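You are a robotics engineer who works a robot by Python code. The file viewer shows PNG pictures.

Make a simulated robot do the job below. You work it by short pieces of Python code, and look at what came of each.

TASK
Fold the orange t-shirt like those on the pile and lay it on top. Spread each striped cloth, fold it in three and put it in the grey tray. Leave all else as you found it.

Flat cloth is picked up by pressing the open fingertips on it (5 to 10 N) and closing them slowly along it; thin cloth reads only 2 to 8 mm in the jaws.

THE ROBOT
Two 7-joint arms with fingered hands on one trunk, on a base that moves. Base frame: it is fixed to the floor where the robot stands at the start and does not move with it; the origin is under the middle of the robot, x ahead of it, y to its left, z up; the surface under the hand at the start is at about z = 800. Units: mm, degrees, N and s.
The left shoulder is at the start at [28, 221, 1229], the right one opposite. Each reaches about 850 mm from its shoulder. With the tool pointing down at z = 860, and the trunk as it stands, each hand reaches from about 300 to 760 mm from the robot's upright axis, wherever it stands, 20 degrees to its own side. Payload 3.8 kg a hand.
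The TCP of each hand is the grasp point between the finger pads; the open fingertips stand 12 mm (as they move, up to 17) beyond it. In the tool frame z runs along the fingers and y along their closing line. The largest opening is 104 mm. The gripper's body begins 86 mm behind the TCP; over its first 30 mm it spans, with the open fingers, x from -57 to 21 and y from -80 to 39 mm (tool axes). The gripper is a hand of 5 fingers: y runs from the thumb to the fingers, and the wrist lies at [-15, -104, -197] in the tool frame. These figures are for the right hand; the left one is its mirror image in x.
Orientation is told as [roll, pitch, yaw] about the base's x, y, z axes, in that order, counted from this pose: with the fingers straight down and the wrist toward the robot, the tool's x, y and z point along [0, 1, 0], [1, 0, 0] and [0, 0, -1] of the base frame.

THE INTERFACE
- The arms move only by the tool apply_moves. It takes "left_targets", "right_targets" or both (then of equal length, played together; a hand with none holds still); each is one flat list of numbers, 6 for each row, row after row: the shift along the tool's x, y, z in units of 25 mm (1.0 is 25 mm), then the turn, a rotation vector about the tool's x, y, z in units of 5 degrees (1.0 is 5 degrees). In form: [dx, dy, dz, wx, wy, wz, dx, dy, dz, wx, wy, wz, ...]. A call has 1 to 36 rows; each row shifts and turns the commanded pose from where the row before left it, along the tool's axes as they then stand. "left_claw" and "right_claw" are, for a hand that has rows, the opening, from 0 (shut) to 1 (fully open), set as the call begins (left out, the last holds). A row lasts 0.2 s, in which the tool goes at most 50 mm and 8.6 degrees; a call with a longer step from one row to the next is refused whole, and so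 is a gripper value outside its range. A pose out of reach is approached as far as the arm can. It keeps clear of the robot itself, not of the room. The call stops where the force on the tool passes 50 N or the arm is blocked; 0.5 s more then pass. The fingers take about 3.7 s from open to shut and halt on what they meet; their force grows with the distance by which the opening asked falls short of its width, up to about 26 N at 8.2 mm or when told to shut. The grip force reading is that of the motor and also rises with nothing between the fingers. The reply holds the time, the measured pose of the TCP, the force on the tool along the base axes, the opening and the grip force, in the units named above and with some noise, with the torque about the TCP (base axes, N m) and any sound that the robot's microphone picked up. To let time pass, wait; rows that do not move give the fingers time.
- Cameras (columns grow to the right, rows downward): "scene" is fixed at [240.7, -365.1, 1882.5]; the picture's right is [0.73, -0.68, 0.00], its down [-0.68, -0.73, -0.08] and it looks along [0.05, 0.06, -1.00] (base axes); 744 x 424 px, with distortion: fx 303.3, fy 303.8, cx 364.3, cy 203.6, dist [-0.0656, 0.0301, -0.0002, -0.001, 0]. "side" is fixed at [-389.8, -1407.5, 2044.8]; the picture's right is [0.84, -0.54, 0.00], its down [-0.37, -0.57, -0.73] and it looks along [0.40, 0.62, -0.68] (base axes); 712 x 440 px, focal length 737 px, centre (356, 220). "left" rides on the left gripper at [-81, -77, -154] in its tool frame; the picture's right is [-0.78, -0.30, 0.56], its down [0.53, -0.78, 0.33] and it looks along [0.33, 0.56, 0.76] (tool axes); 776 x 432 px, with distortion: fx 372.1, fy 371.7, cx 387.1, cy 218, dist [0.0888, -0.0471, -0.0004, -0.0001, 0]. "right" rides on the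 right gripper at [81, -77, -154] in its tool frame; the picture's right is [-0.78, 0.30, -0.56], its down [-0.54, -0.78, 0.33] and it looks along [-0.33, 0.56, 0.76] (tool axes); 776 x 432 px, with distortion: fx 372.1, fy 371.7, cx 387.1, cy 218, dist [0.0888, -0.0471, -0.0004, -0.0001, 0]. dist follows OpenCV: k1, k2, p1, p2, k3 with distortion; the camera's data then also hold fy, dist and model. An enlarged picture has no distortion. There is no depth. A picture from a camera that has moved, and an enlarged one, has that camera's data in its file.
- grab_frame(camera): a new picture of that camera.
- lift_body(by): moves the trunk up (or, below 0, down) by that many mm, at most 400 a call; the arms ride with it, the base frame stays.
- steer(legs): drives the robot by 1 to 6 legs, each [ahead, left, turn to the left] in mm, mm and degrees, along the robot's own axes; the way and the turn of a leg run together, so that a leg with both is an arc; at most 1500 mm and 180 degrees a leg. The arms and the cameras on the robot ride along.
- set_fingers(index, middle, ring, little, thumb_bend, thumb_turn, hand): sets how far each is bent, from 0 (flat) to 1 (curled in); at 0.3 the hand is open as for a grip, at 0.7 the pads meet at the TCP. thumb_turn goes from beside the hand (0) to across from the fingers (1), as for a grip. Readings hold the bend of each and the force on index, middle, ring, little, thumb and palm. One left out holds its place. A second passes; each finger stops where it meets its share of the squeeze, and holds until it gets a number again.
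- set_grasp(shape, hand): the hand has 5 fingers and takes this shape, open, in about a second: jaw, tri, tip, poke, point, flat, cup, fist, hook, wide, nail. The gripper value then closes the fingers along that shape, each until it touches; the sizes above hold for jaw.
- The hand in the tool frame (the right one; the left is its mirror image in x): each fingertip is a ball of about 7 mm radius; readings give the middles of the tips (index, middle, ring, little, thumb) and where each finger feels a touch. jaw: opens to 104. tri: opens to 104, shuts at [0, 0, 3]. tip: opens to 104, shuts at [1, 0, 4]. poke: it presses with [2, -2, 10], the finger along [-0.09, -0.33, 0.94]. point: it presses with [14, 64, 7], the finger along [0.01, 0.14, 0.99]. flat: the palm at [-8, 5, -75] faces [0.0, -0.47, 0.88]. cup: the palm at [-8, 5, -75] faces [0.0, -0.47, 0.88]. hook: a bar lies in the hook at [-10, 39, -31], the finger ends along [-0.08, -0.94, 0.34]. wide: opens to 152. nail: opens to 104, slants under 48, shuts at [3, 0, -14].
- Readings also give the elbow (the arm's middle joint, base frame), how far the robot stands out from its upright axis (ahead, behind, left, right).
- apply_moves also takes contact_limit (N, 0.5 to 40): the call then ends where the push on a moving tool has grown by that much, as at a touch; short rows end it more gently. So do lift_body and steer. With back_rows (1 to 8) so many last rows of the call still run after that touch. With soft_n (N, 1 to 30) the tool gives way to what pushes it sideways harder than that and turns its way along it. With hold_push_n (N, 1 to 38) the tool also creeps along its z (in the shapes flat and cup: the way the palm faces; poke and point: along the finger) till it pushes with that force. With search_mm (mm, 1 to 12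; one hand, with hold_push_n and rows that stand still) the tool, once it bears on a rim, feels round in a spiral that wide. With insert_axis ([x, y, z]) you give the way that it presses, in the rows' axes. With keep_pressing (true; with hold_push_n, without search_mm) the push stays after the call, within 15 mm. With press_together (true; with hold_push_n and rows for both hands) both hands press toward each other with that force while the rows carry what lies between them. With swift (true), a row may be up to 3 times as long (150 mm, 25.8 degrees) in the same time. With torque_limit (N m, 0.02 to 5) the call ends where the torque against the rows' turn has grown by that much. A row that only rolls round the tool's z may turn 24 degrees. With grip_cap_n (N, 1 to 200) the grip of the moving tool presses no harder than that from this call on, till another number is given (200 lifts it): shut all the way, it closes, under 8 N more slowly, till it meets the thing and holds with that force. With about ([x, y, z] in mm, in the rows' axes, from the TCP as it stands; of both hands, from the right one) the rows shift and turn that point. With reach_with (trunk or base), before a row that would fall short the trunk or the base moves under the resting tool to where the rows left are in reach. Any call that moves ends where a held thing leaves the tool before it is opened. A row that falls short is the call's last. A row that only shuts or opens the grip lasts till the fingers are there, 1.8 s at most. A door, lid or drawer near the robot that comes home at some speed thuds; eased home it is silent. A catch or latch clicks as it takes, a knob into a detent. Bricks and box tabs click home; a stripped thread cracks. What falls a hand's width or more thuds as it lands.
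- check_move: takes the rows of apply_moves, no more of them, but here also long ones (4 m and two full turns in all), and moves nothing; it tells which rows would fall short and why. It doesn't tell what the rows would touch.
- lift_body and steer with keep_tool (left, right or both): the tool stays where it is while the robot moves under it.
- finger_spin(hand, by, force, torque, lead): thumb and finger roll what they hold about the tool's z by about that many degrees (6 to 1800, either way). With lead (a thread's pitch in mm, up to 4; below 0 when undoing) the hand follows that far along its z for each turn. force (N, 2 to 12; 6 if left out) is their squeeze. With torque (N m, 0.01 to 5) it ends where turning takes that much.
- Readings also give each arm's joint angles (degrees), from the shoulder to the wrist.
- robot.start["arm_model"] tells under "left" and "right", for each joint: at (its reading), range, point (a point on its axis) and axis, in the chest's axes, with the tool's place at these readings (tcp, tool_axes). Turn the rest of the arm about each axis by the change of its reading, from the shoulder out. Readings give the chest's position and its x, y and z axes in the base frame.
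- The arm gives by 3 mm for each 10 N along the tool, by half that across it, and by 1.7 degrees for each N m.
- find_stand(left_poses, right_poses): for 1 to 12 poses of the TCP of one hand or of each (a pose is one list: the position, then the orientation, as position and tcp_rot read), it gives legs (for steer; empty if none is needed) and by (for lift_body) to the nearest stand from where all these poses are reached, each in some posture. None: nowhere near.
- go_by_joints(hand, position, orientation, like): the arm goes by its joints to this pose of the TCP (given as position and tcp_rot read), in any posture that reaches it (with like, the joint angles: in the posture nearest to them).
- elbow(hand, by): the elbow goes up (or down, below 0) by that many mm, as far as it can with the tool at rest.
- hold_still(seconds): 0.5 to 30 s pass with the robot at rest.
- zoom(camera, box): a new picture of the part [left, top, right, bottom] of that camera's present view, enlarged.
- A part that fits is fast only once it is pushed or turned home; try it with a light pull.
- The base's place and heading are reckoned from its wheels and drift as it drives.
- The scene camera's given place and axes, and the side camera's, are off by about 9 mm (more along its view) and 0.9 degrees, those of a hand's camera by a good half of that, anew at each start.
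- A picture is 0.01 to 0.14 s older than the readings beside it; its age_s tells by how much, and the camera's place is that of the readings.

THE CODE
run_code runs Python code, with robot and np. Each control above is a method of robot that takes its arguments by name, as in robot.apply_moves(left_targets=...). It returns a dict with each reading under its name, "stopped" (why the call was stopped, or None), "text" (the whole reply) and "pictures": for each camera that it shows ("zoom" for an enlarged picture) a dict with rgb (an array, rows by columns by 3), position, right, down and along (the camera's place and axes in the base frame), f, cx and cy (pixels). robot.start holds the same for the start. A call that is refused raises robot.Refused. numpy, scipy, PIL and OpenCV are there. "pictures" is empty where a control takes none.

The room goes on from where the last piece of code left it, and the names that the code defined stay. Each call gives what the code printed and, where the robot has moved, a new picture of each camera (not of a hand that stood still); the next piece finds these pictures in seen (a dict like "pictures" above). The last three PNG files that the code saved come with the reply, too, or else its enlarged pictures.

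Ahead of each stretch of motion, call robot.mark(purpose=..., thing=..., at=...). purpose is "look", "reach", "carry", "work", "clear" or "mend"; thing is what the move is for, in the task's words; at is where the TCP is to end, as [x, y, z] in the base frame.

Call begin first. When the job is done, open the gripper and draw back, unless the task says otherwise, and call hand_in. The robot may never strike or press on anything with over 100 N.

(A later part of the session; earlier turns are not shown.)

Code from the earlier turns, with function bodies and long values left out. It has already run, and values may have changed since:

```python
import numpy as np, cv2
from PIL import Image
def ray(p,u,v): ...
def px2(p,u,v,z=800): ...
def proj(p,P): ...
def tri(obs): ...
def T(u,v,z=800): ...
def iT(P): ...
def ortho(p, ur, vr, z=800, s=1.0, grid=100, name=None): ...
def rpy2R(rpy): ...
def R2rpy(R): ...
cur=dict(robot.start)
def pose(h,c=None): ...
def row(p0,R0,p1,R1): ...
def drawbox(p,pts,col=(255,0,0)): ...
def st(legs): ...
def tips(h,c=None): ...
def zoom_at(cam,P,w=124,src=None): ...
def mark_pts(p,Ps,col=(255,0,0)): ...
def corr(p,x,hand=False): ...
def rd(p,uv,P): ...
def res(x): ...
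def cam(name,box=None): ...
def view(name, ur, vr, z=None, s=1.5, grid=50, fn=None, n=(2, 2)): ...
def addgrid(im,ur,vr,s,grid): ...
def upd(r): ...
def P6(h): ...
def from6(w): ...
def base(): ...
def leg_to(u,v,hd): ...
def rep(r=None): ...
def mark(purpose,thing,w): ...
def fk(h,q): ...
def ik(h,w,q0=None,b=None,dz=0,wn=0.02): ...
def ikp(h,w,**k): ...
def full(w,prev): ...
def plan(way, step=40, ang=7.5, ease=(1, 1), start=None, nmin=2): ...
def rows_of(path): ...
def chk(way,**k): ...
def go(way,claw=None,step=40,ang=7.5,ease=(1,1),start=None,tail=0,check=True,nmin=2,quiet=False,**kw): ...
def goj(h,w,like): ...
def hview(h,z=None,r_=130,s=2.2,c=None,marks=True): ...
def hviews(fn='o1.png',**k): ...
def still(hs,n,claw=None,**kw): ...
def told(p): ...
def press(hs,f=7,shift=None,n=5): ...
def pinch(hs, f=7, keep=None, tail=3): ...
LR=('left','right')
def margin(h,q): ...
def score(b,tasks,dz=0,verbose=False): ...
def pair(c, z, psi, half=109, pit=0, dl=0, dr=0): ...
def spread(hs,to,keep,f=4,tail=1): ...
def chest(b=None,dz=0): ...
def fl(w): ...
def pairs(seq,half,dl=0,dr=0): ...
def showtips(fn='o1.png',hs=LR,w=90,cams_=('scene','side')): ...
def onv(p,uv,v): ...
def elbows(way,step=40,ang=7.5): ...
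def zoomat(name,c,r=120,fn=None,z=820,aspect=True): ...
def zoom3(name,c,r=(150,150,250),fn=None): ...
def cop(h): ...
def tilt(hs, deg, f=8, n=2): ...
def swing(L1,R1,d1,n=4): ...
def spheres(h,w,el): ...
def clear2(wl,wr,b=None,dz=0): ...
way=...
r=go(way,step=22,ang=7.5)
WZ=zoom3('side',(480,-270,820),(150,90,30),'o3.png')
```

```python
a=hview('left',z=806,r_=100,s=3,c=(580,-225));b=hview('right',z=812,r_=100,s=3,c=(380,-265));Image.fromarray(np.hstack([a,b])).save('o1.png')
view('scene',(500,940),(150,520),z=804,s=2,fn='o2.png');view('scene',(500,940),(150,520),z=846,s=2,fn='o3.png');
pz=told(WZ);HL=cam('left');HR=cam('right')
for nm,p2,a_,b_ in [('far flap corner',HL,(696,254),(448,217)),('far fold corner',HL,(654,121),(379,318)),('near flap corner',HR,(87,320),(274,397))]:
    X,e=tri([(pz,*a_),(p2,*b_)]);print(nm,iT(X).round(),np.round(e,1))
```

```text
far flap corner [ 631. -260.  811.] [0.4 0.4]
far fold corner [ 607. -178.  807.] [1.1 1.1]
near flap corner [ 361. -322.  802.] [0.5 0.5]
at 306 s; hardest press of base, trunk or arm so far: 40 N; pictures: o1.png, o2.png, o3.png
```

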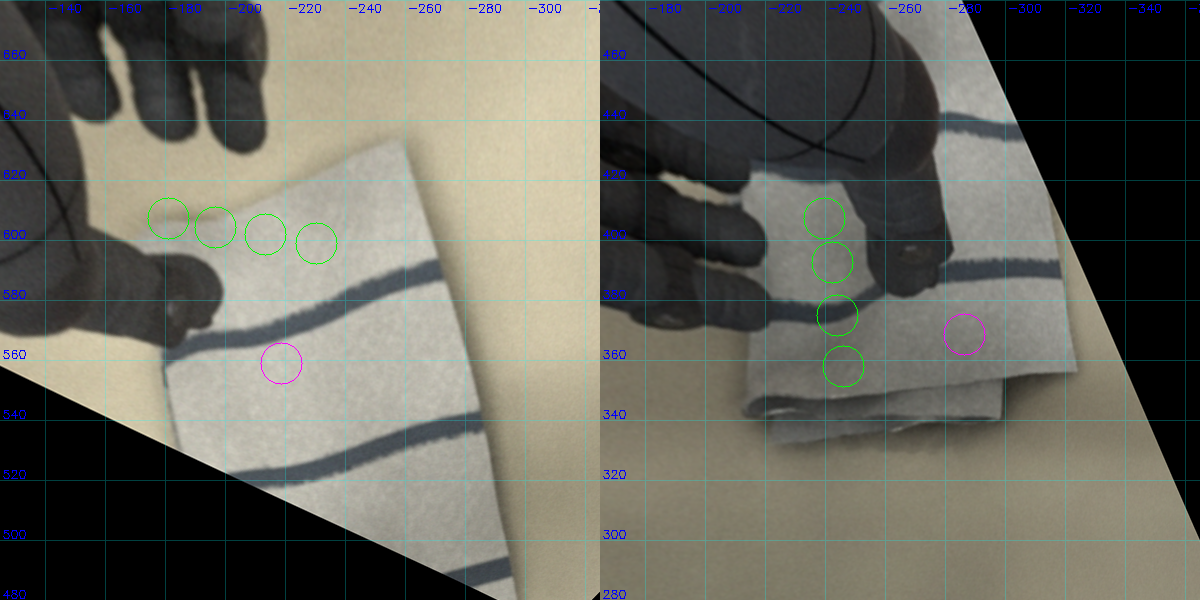

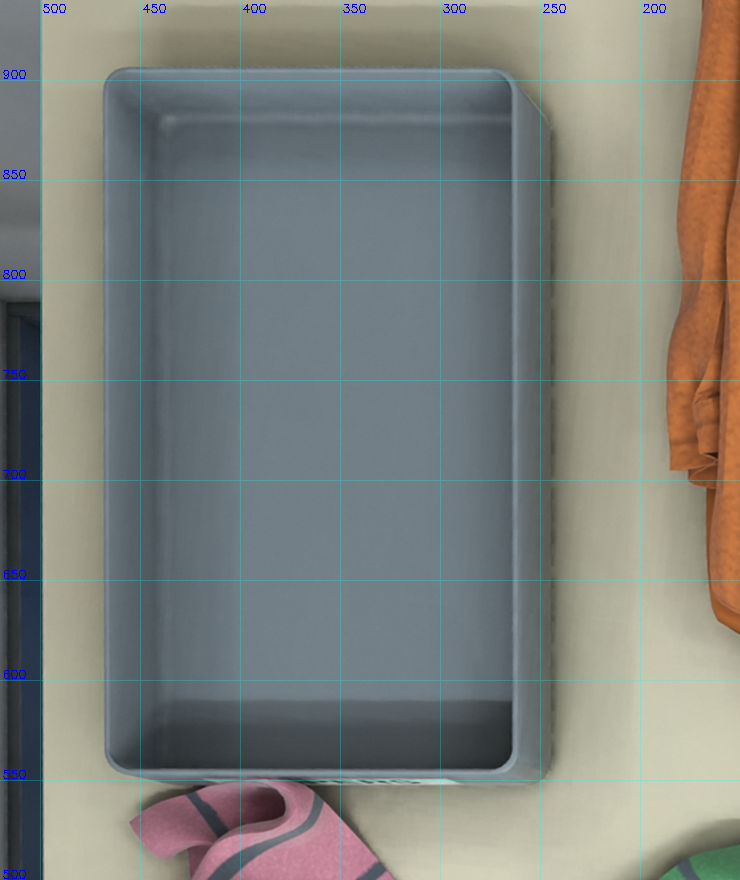

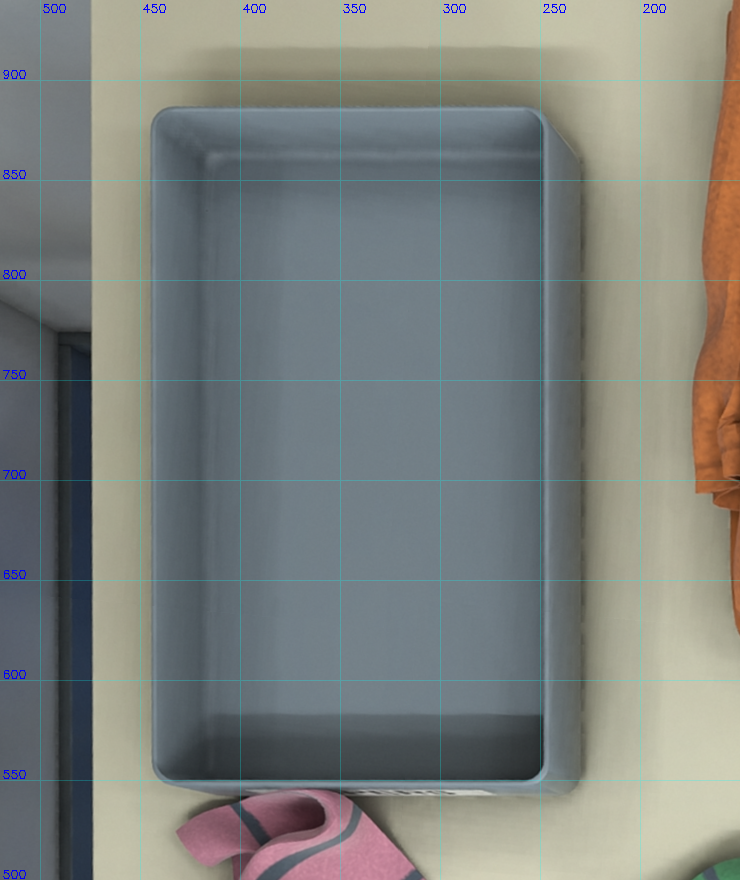

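```python
for b in [(100,110,5),(105,100,6),(100,90,8),(90,120,5)]:
    print(b,clear2((786,362,815,0,0,0),(599,358,815,0,0,88),b,0),clear2((806,362,815,0,0,0),(599,358,815,0,0,88),b,0)['mL'])
mark('reach','grey striped cloth',(470,-247,812))
way={'left':[(573,-232,840,0,0,8),(571,-234,816,0,0,10)],'right':[(365,-260,840,0,0,97),(365,-259,820,0,0,97)]}
r=go(way,claw={'left':0.39,'right':0.39},step=16,quiet=True)
r=press(LR,7);rep(r);print(cop('left'),cop('right'))
a=hview('left',z=800,r_=100,s=3);b=hview('right',z=805,r_=100,s=3);Image.fromarray(np.hstack([a,b])).save('o1.png')
WZ=zoom3('side',(480,-270,820),(150,90,30),'o3.png')
```

```text
(100, 110, 5) {'mL': 36, 'mR': 12, 'gap': 12, 'ij': (9, 2), 'eL': [364.0, 413.0, 932.0], 'eR': [410.0, -2.0, 954.0]} 34
(105, 100, 6) {'mL': 36, 'mR': 12, 'gap': 11, 'ij': (9, 2), 'eL': [364.0, 408.0, 931.0], 'eR': [417.0, -7.0, 953.0]} 34
(100, 90, 8) {'mL': 33, 'mR': 12, 'gap': 13, 'ij': (9, 2), 'eL': [360.0, 395.0, 943.0], 'eR': [417.0, -8.0, 955.0]} 31
(90, 120, 5) {'mL': 34, 'mR': 12, 'gap': 14, 'ij': (9, 2), 'eL': [363.0, 414.0, 939.0], 'eR': [402.0, 5.0, 954.0]} 32
rows 6 ['every row is in reach']
stopped: None | t 308.7 []
left [571.0, -234.6, 809.9, -0.3, -0.6, 10.0] F [0.4, 0.3, 7.8] w 41.2 g 0.1 ff [0.1, 0.0, 0.1, 0.1, 0.0, 0.0] q [57, 28, -59, 109, 19, -94, 68] el [304.0, 40.0, 929.0]
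right [364.5, -257.3, 813.9, -0.2, -0.5, 96.8] F [-0.6, -1.1, 8.8] w 40.9 g 0.0 ff [0.0, 0.0, 0.1, 0.0, 0.0, 0.1] q [53, 34, -61, 124, 70, -73, -22] el [283.0, -660.0, 923.0]
base [39.8, -299.9, -0.2] chest [59.0, -298.0, 1111.0] tilt 10.9
[-0.9 23.1 -7.8] [-2.2 14.9 -8.8]
at 309 s; hardest press of base, trunk or arm so far: 40 N; pictures: scene, right, left, side, o1.png, o3.png
```

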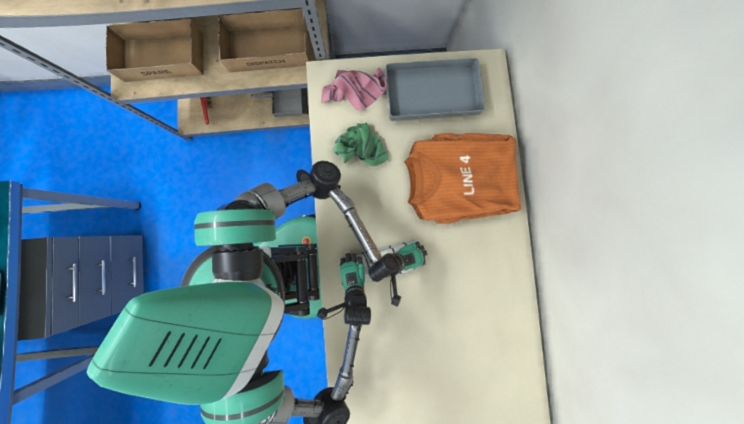

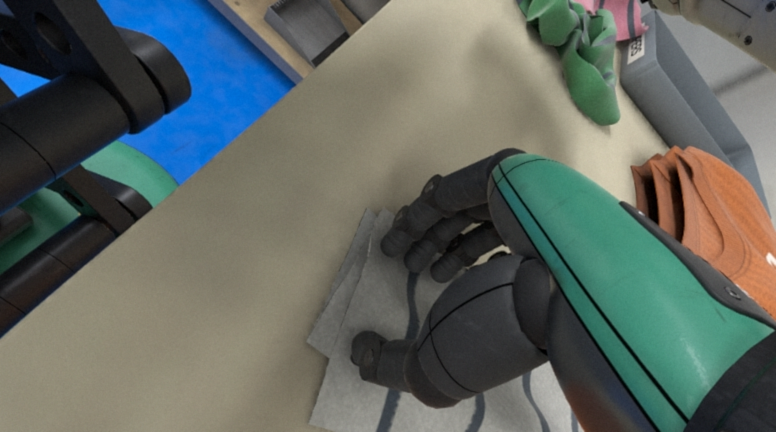

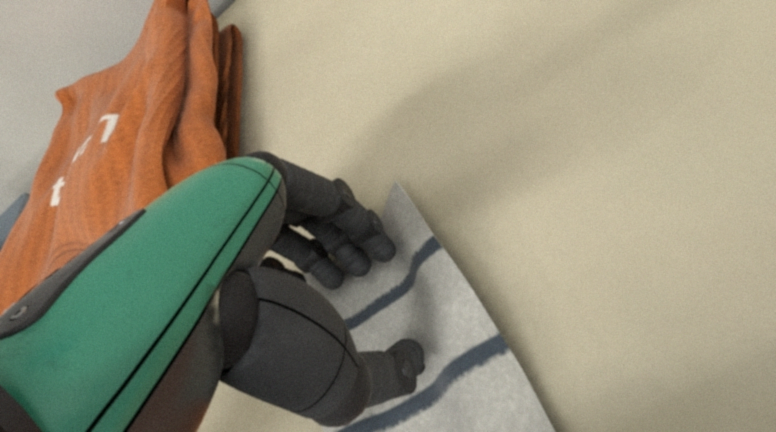

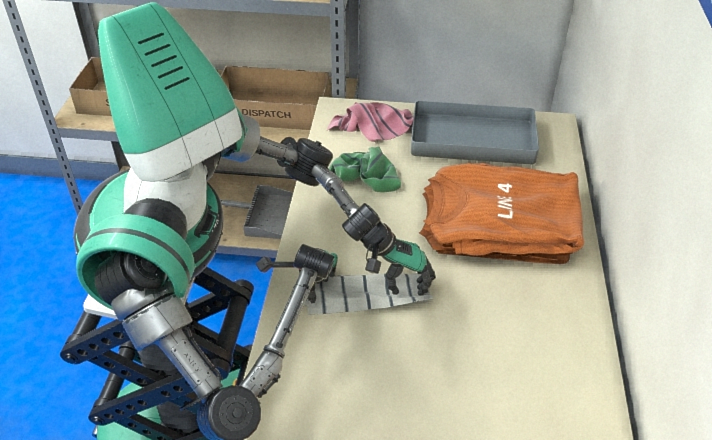

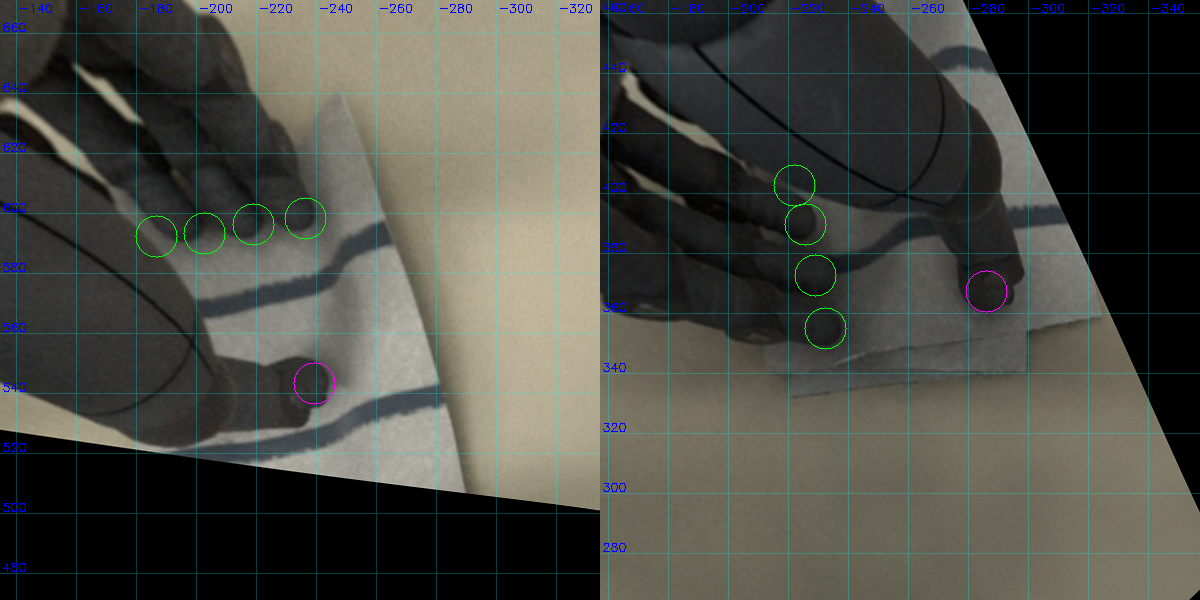

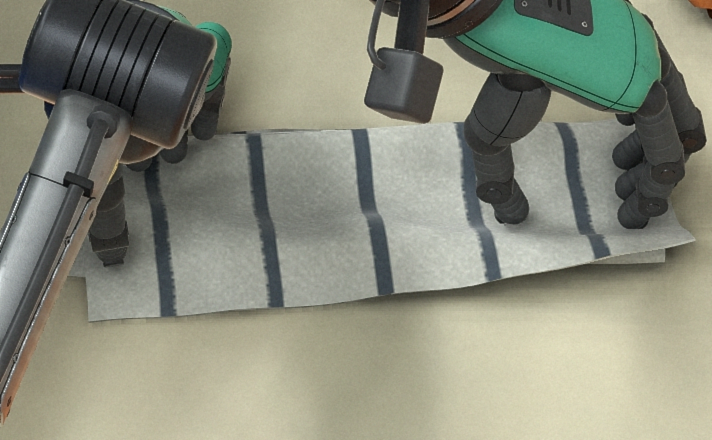

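```python
mark('carry','grey striped cloth',(460,-247,860))
r=pinch(LR,8,keep={'left':'thumb'});rep(r);print(cur['left_fingertips'],cur['right_fingertips'])
L,R_=P6('left'),P6('right')
r=go({'left':[(L[0]+2,L[1]+3,L[2]+45,0,0,4)],'right':[(R_[0],R_[1],R_[2]+45,0,0,96)]},step=20)
Image.fromarray(np.hstack([cam('left')['rgb'],cam('right')['rgb']])).save('o1.png')
WZ=zoom3('side',(480,-260,840),(150,90,30),'o3.png')
```

```text
stopped: None | t 311.5 []
left [550.5, -238.3, 810.5, -0.4, -0.3, 10.0] F [0.6, 0.4, 7.9] w 0.0 g 25.7 ff [0.0, 0.0, 0.0, 0.1, 0.1, 0.0] q [56, 29, -59, 113, 19, -96, 69] el [298.0, 43.0, 924.0]
right [364.1, -257.4, 815.3, -0.2, -0.3, 96.8] F [0.3, 0.8, 7.4] w 0.0 g 25.8 ff [0.0, 0.1, 0.0, 0.0, 0.0, 0.1] q [54, 34, -61, 124, 70, -74, -22] el [284.0, -659.0, 924.0]
base [39.8, -299.9, -0.2] chest [59.0, -298.0, 1111.0] tilt 10.9
[[-6.8, 4.8, 5.7], [10.8, 2.7, 4.0], [28.6, -0.5, 1.2], [43.1, 2.7, -12.5], [-0.4, -6.0, 3.5]] [[5.8, 3.3, 4.0], [-13.4, 3.9, 4.5], [-28.4, -0.4, -0.2], [-42.3, 1.5, -11.9], [-0.6, -14.1, 2.4]]
rows 5 ['every row is in reach']
stopped: None | t 313.1 []
left [552.7, -235.1, 851.7, 0.1, 0.4, 4.1] F [0.0, -0.1, -0.2] w 0.0 g 26.0 ff [0.1, 0.1, 0.0, 0.0, 0.1, 0.0] q [59, 30, -55, 115, 25, -98, 62] el [307.0, 48.0, 939.0]
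right [365.2, -259.1, 856.4, 0.1, 0.1, 96.3] F [0.2, -0.2, -0.3] w 0.0 g 26.3 ff [0.1, 0.1, 0.0, 0.0, 0.0, 0.0] q [58, 32, -58, 126, 74, -78, -18] el [299.0, -654.0, 936.0]
base [39.8, -299.9, -0.2] chest [60.0, -298.0, 1111.0] tilt 11.0
at 313 s; hardest press of base, trunk or arm so far: 40 N; pictures: scene, right, left, side, o1.png, o3.png
```

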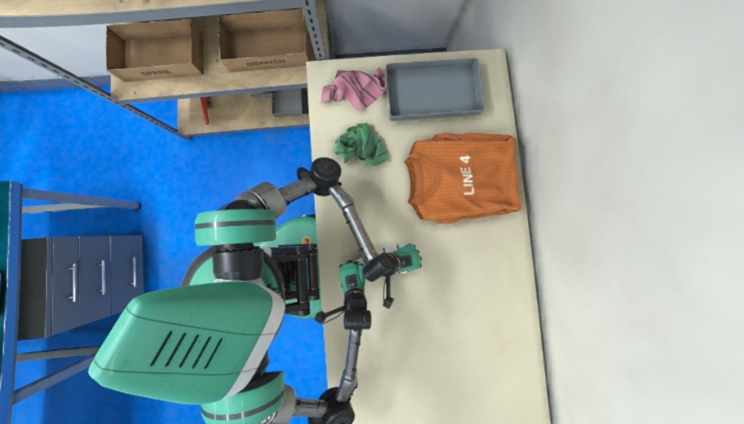

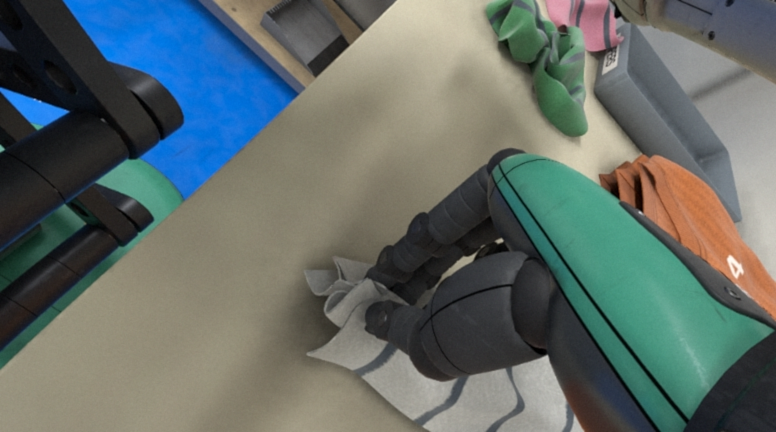

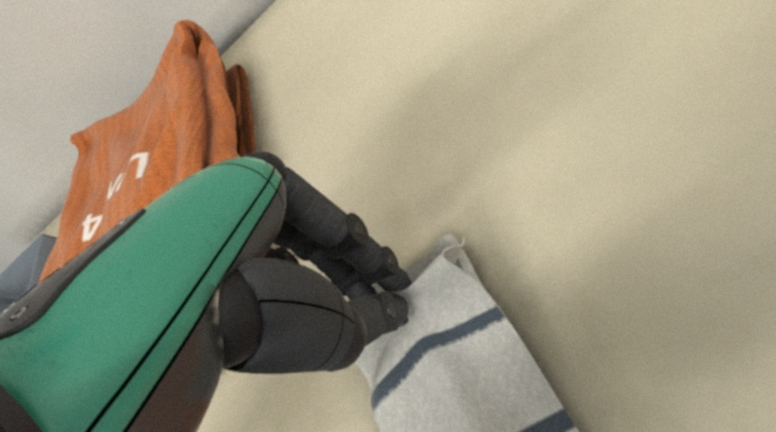

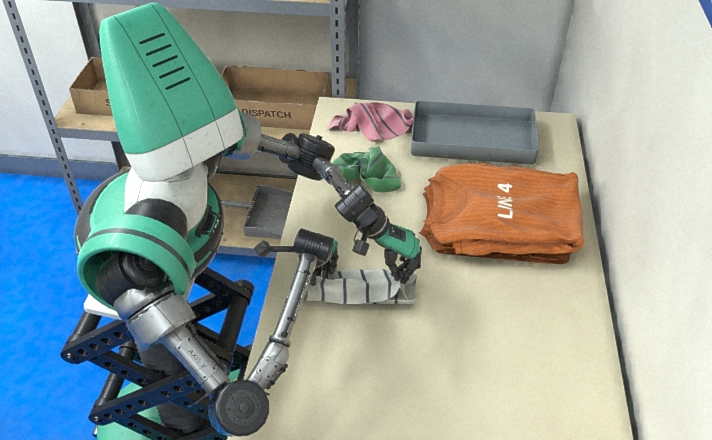

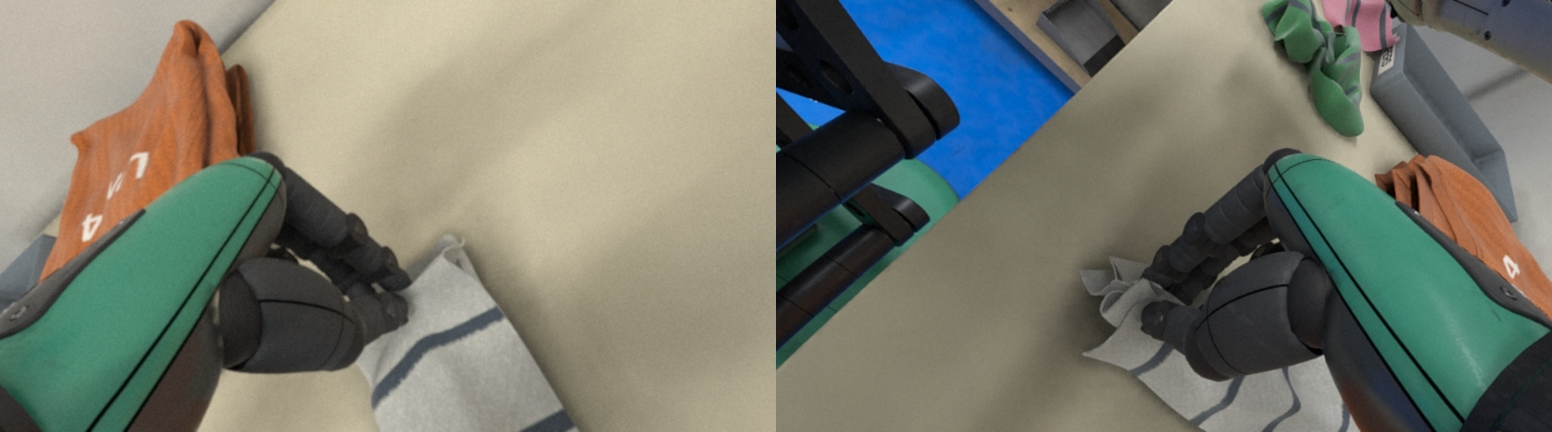

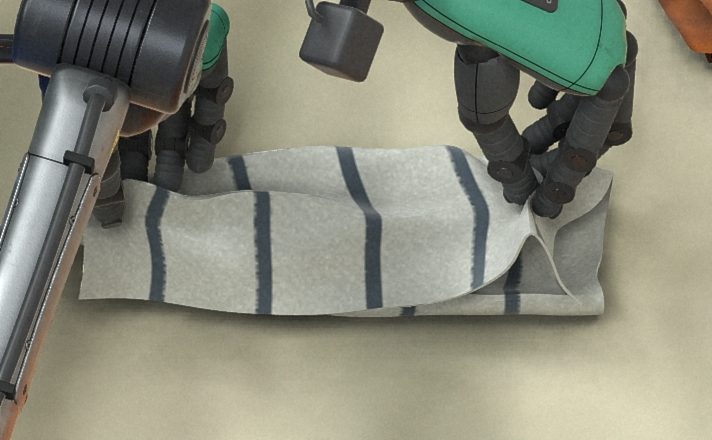

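```python
pz=told(WZ);print([iT(px2(pz,*q,800)).round().tolist() for q in [(603,314),(611,172)]])
mark('mend','grey striped cloth',(575,-234,814))
r=go({'left':[(551,-238,813,0,0,10)],'right':[(364,-257,816,0,0,97)]},step=20,quiet=True)
w={'left':[(574,-234,813,0,0,10)]}
r=go(w,claw={'left':0.56},nmin=9,ease=(0,0),check=False,quiet=True,tail=2)
if r['stopped']: r=go(w,nmin=6,ease=(0,0),check=False,quiet=True,tail=2)
rep(r)
a=hview('left',z=802,r_=100,s=3);Image.fromarray(a).save('o1.png')
WZ=zoom3('side',(480,-260,820),(150,90,30),'o3.png')
```

```text
[[590.0, -264.0, 800.0], [588.0, -177.0, 800.0]]
rows 4 ['every row is in reach']
stopped: None | t 316.5 []
left [574.2, -234.7, 813.5, 0.0, 0.1, 10.2] F [0.1, 0.1, -0.2] w 58.1 g 0.1 ff [0.0, 0.1, 0.0, 0.1, 0.0, 0.1] q [58, 28, -58, 108, 20, -95, 67] el [306.0, 37.0, 930.0]
right [363.8, -256.3, 816.3, 0.1, 0.2, 96.8] F [0.5, -0.2, 2.3] w 0.0 g 26.3 ff [0.0, 0.0, 0.0, 0.1, 0.0, 0.1] q [54, 33, -61, 124, 70, -74, -21] el [287.0, -656.0, 924.0]
base [39.8, -299.9, -0.2] chest [60.0, -298.0, 1111.0] tilt 11.0
at 317 s; hardest press of base, trunk or arm so far: 40 N; pictures: scene, right, left, side, o1.png, o3.png
```

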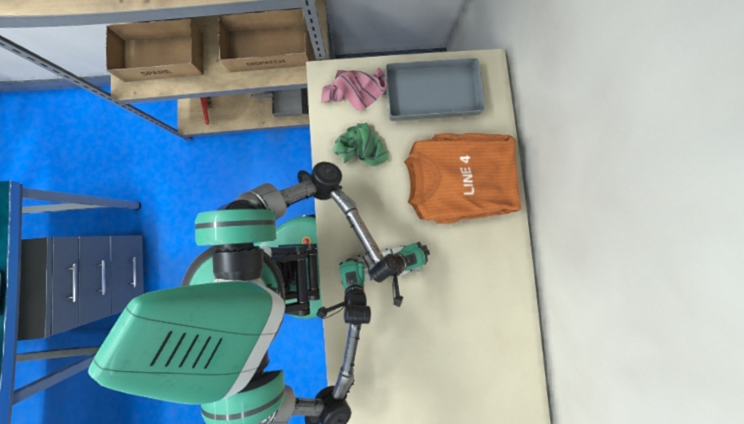

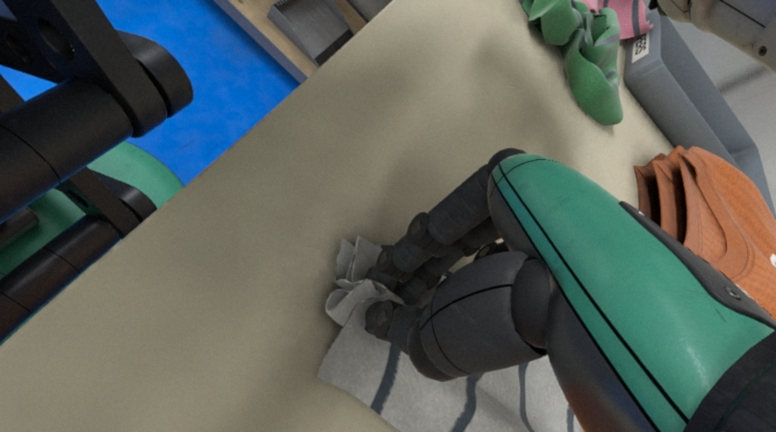

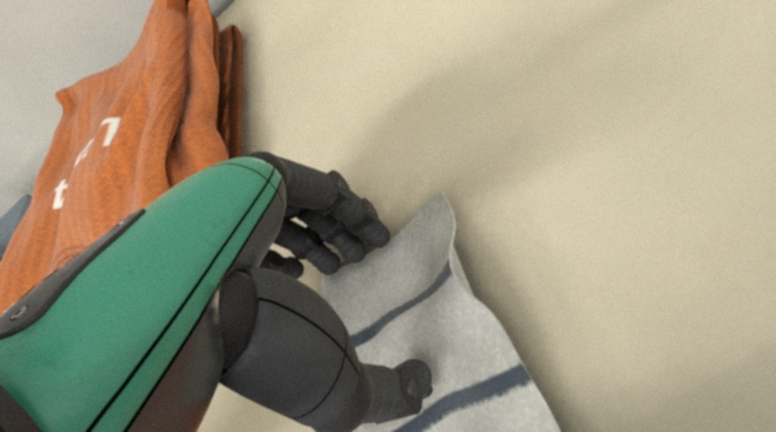

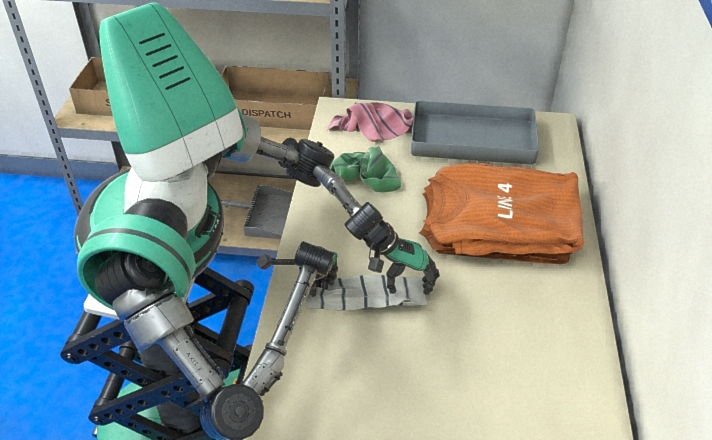

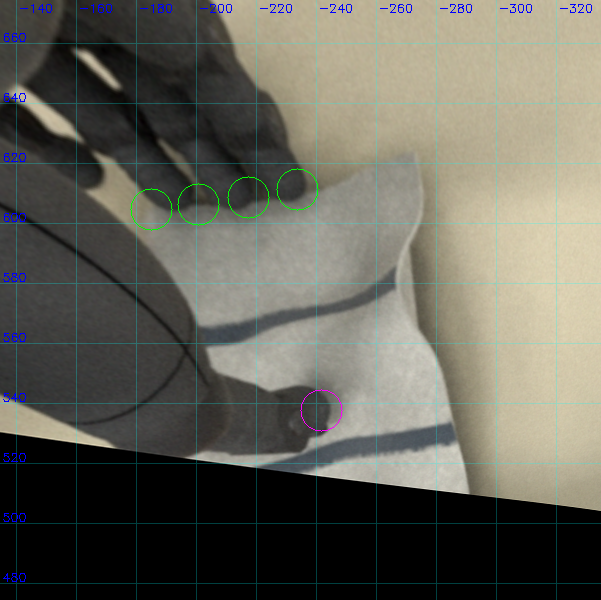

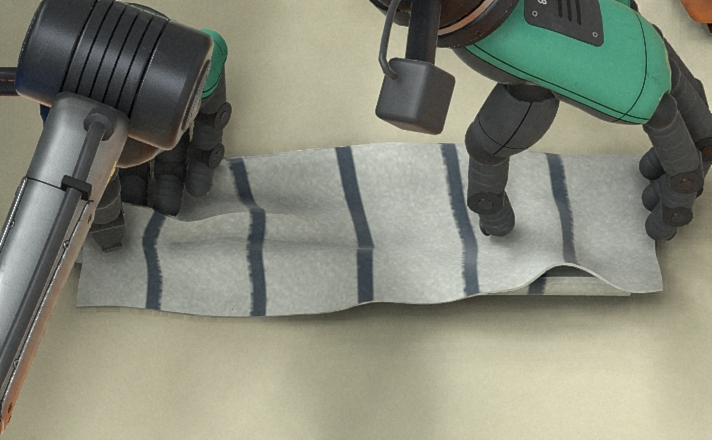

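```python
mark('mend','grey striped cloth',(530,-241,810))
r=go({'left':[(568,-238,822,0,-0.6,10),(558,-239,814,0,-1.2,10)]},step=12,check=False,quiet=True)
r=press(['left'],10);print(P6('left').round(1),cop('left'))
a=hview('left',z=800,r_=100,s=3);Image.fromarray(a).save('o1.png')
ims=[zoom3('side',(560,-245,820),(60,40,20))['rgb']]
n=6;r=upd(robot.apply_moves(left_targets=[0,-16/n/25,0,0,0,0]*n,left_claw=0.25,hold_push_n=10));print(P6('left').round(1),cur['left_grip_width'],cop('left'))
ims.append(zoom3('side',(560,-245,820),(60,40,20))['rgb']);Image.fromarray(np.vstack(ims)).save('o3.png')
```

```text
[ 5.581e+02 -2.379e+02  8.094e+02  1.000e-01 -1.400e+00  9.800e+00] [  0.6 -12.  -10.5]
[ 5.431e+02 -2.409e+02  8.089e+02 -1.000e-01 -1.800e+00  9.700e+00] 16.2 [ -2.5   6.7 -10.8]
at 321 s; hardest press of base, trunk or arm so far: 40 N; pictures: scene, left, side, o1.png, o3.png
```

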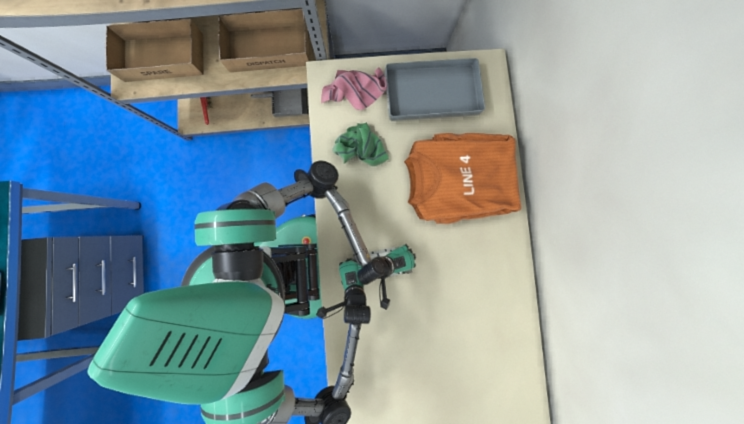

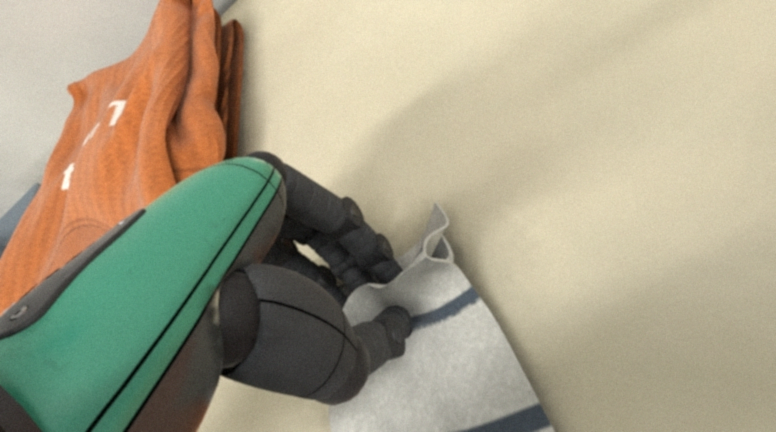

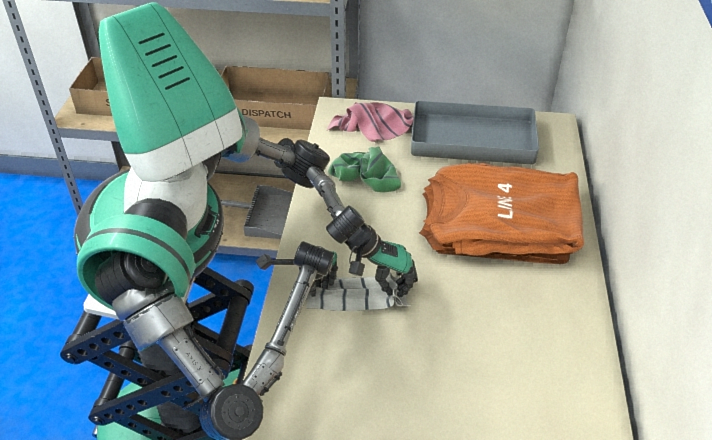

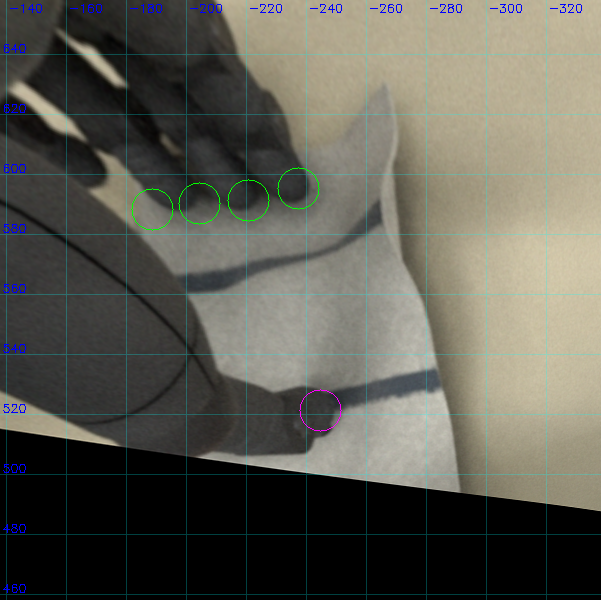

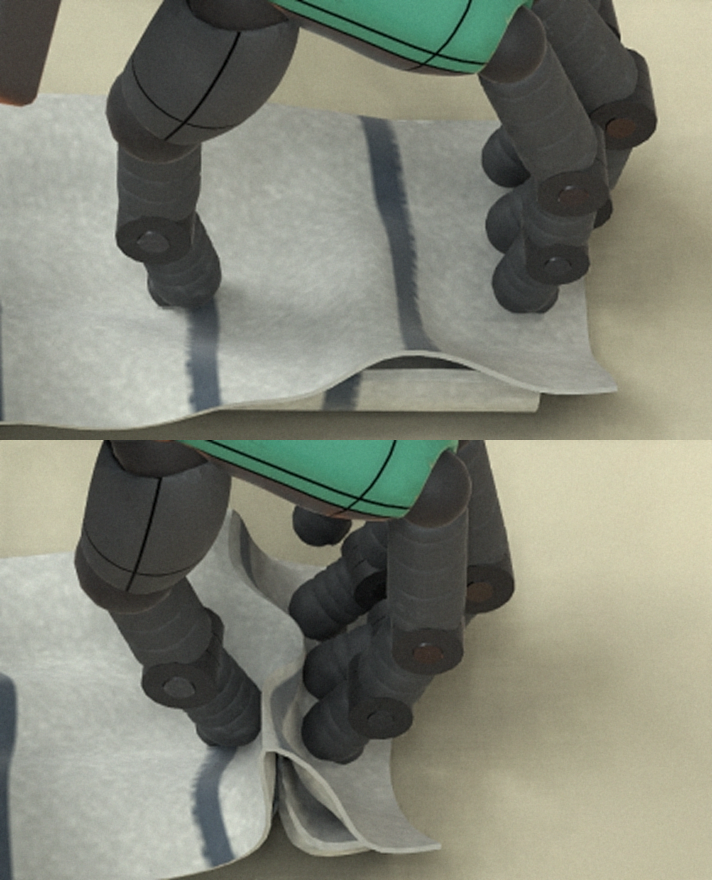

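```python
mark('carry','grey striped cloth',(452,-250,870))
n=3;r=upd(robot.apply_moves(left_targets=[0,-7/n/25,0,0,0,0]*n+[0.]*12,left_claw=0.,hold_push_n=8));print(P6('left').round(1),cur['left_grip_width'],cur['left_fingertips'])
L,R_=P6('left'),P6('right')
r=go({'left':[(L[0]+2,L[1]+3,L[2]+55,0,0,4)],'right':[(R_[0],R_[1],R_[2]+52,0,0,96)]},step=20)
Image.fromarray(np.hstack([cam('left')['rgb'],cam('right')['rgb']])).save('o1.png')
WZ=zoom3('side',(470,-260,840),(150,90,30),'o3.png')
```

```text
[ 5.360e+02 -2.424e+02  8.103e+02 -1.000e-01 -1.700e+00  9.800e+00] 2.3 [[-6.9, 5.6, 2.9], [11.1, 6.0, 2.6], [27.7, 3.1, 0.6], [43.0, 3.1, -11.3], [-2.3, -11.0, 1.5]]
rows 5 ['every row is in reach']
stopped: None | t 324.1 []
left [537.4, -239.4, 860.0, 0.2, 0.2, 3.9] F [0.0, 0.1, -0.3] w 0.0 g 25.8 ff [0.0, 0.1, 0.0, 0.1, 0.0, 0.1] q [58, 30, -54, 118, 24, -101, 63] el [306.0, 45.0, 935.0]
right [363.9, -256.5, 868.4, 0.1, -0.4, 96.3] F [-0.1, 0.0, -0.3] w 0.0 g 26.2 ff [0.0, 0.0, 0.0, 0.1, 0.0, 0.1] q [58, 32, -57, 126, 75, -79, -17] el [303.0, -651.0, 938.0]
base [39.8, -299.9, -0.2] chest [60.0, -298.0, 1111.0] tilt 11.0
at 324 s; hardest press of base, trunk or arm so far: 40 N; pictures: scene, right, left, side, o1.png, o3.png
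```

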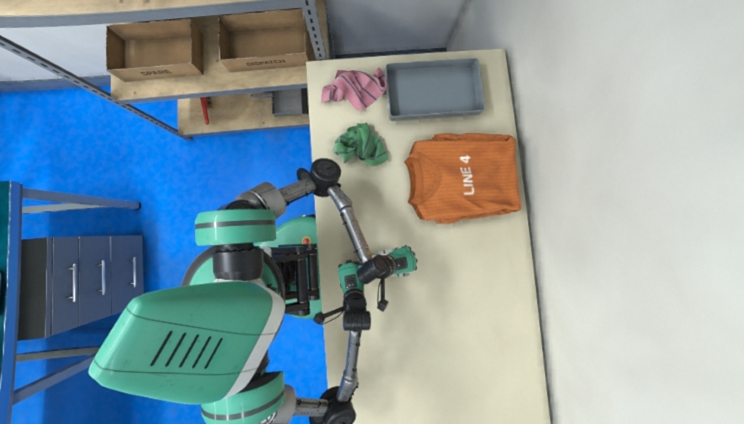

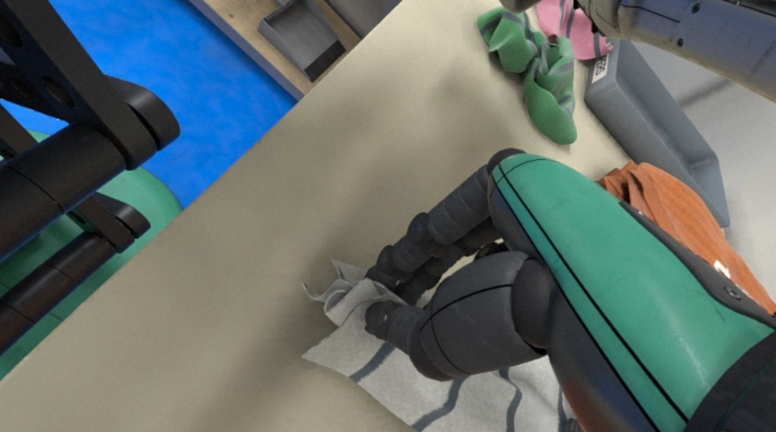

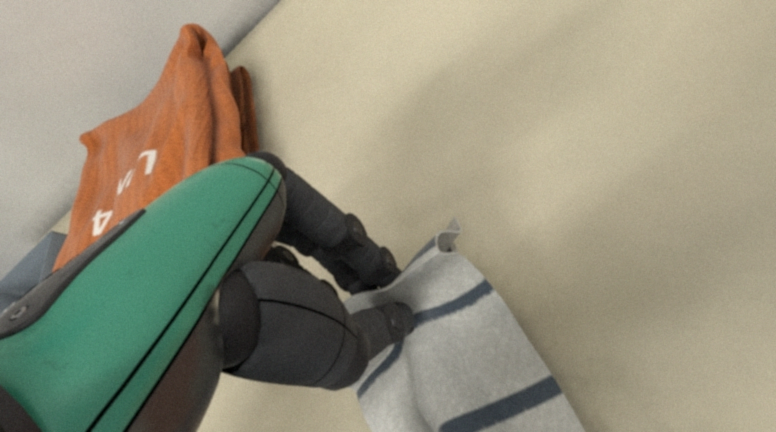

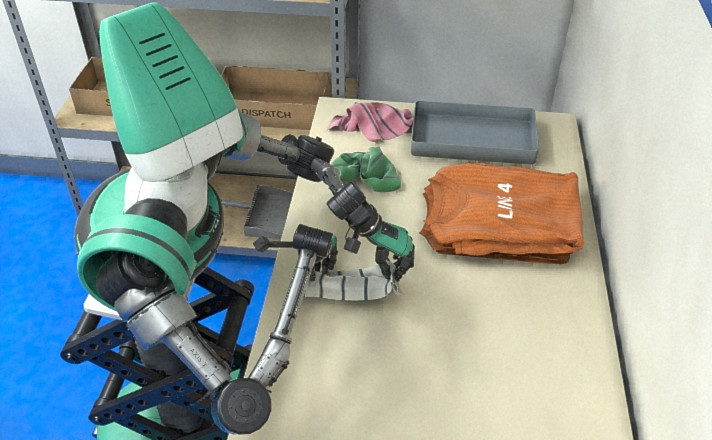

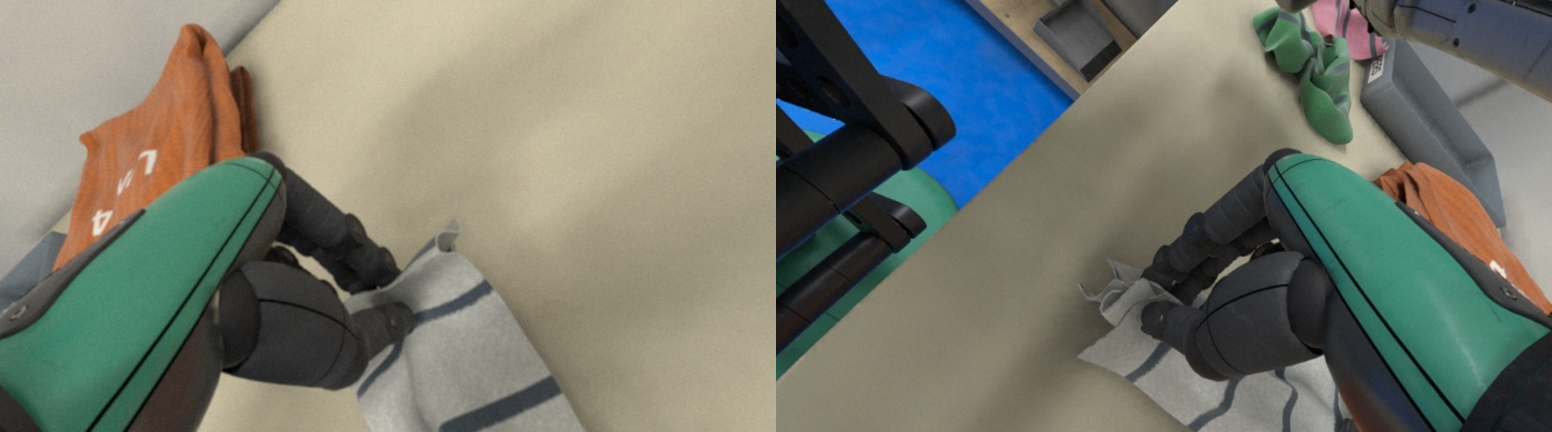

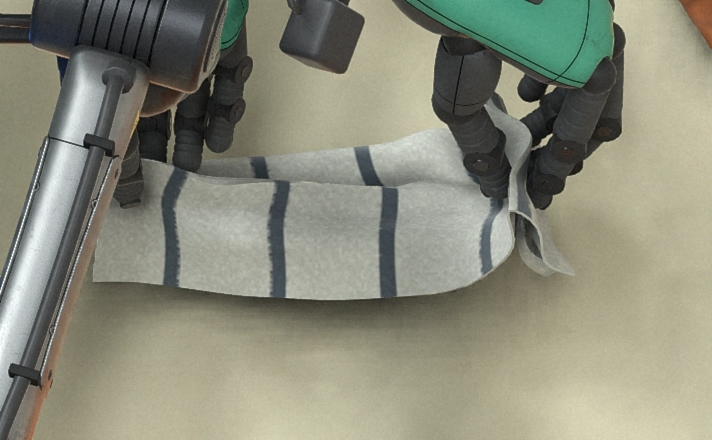

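```python
def rel(w,bt):
    b=base();a=np.radians(b[2]-bt[2]);d=np.array(w[:2])-bt[:2]
    return (b[0]+d[0]*np.cos(a)-d[1]*np.sin(a),b[1]+d[0]*np.sin(a)+d[1]*np.cos(a),w[2],w[3],w[4],w[5]+b[2]-bt[2])
BT=np.array([100,100,6.])
TL=(774,346,815,0,0,-6);TR=(600,362,817,0,-8,86)
up=lambda w,z:(w[0],w[1],z,*w[3:])
L,R_=P6('left'),P6('right')
way={'left':[(L[0]+25,L[1]+10,915,0,0,0),rel(up(TL,935),BT)],'right':[(R_[0]+25,R_[1]+13,921,0,-2,94),rel(up(TR,938),BT)]}
print(way);print(clear2(rel(TL,BT),rel(TR,BT)))
chk({'left':way['left']+[rel(TL,BT)],'right':way['right']+[rel(TR,BT)]});elbows(way);
```

```text
{'left': [(np.float64(562.357783771567), np.float64(-229.3702199942795), 915, 0, 0, 0), (np.float64(736.2442209893063), np.float64(-127.60989330412488), 935, 0, 0, np.float64(-12.15552587132801))], 'right': [(np.float64(388.90508245045095), np.float64(-243.4933156375239), 921, 0, -2, 94), (np.float64(564.9630610277555), np.float64(-93.04453141934664), 938, 0, -8, np.float64(79.84447412867199))]}
{'mL': 36, 'mR': 14, 'gap': 13, 'ij': (6, 3), 'eL': [327.0, -21.0, 927.0], 'eR': [328.0, -452.0, 932.0]}
rows 13 ['every row is in reach']
left elbow v max 63.0 v min 43.0 z min 947.0 last [356.0, 43.0, 1026.0]
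right elbow v max -484.0 v min -649.0 z min 944.0 last [379.0, -484.0, 1021.0]
at 324 s; hardest press of base, trunk or arm so far: 40 N; pictures: scene, side
```

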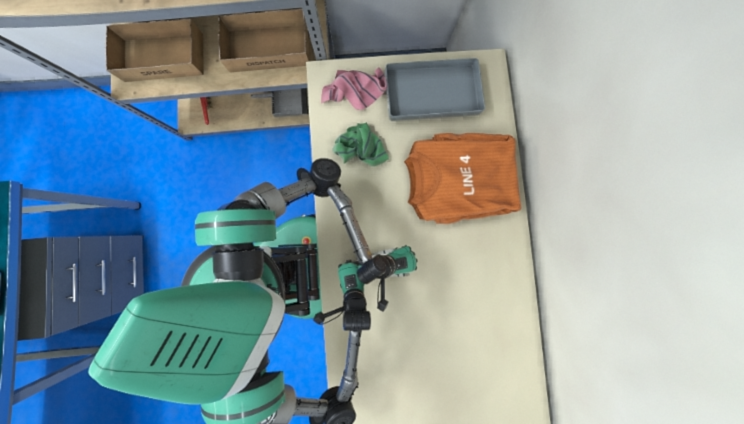

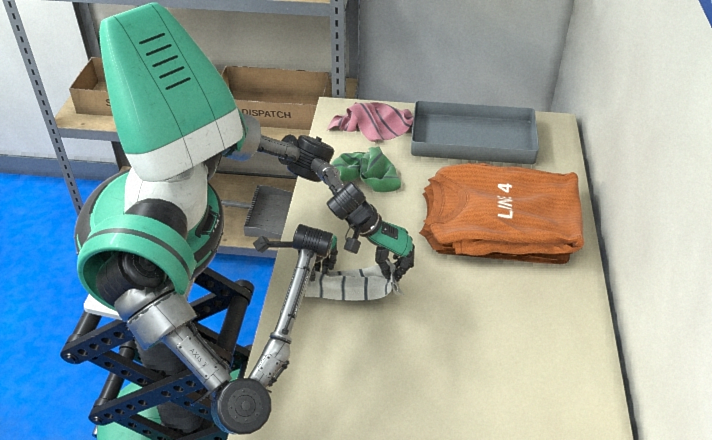

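```python
def unrel(e,bt):
    b=base();a=np.radians(bt[2]-b[2]);d=np.array(e[:2])-b[:2]
    return np.array([bt[0]+d[0]*np.cos(a)-d[1]*np.sin(a),bt[1]+d[0]*np.sin(a)+d[1]*np.cos(a),e[2]])
import io,contextlib
for bt in [(100,100,6),(105,60,10),(105,40,12),(110,60,8),(105,50,14),(110,20,14)]:
    bt=np.array(bt,float)
    way={'left':[(L[0]+25,L[1]+10,915,0,0,0),rel(up(TL,935),bt),rel(TL,bt),rel((TL[0]+30,*TL[1:]),bt)],'right':[(R_[0]+25,R_[1]+13,921,0,-2,94),rel(up(TR,938),bt),rel(TR,bt),rel(TR,bt)]}
    with contextlib.redirect_stdout(io.StringIO()) as f:
        ok=chk(way);E=elbows(way)
    c=clear2(rel((TL[0]+30,*TL[1:]),bt),rel(TR,bt))
    el=np.array([unrel(e,bt) for e in E['left'][-4:]])
    print(bt,ok,c['mL'],c['mR'],el.round().tolist(),unrel(E['right'][-1],bt).round(), '' if ok else f.getvalue()[:300])
p=zoom3('scene',(315,540,900),(60,50,150),'o1.png');p2=zoom3('side',(315,540,950),(100,50,150),'o2.png')
```

```text
[100. 100.   6.] True 33 14 [[377.0, 474.0, 1025.0], [365.0, 476.0, 997.0], [372.0, 458.0, 989.0], [381.0, 445.0, 995.0]] [439. -52. 973.] 
[105.  60.  10.] True 28 13 [[365.0, 442.0, 1031.0], [355.0, 441.0, 1003.0], [363.0, 421.0, 995.0], [374.0, 406.0, 1004.0]] [454. -61. 978.] 
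[105.  40.  12.] True 21 13 [[358.0, 422.0, 1035.0], [350.0, 420.0, 1009.0], [360.0, 398.0, 1002.0], [373.0, 381.0, 1013.0]] [458. -63. 982.] 
[110.  60.   8.] True 34 12 [[369.0, 452.0, 1026.0], [358.0, 452.0, 1000.0], [366.0, 434.0, 990.0], [376.0, 421.0, 996.0]] [452. -61. 982.] 
[105.  50.  14.] True 16 15 [[358.0, 421.0, 1041.0], [349.0, 420.0, 1011.0], [360.0, 395.0, 1007.0], [373.0, 376.0, 1020.0]] [465. -66. 971.] 
[110.  20.  14.] True 16 12 [[353.0, 406.0, 1038.0], [348.0, 402.0, 1013.0], [359.0, 378.0, 1006.0], [373.0, 359.0, 1020.0]] [466. -67. 984.]
at 324 s; hardest press of base, trunk or arm so far: 40 N; pictures: scene, side, o1.png, o2.png
```

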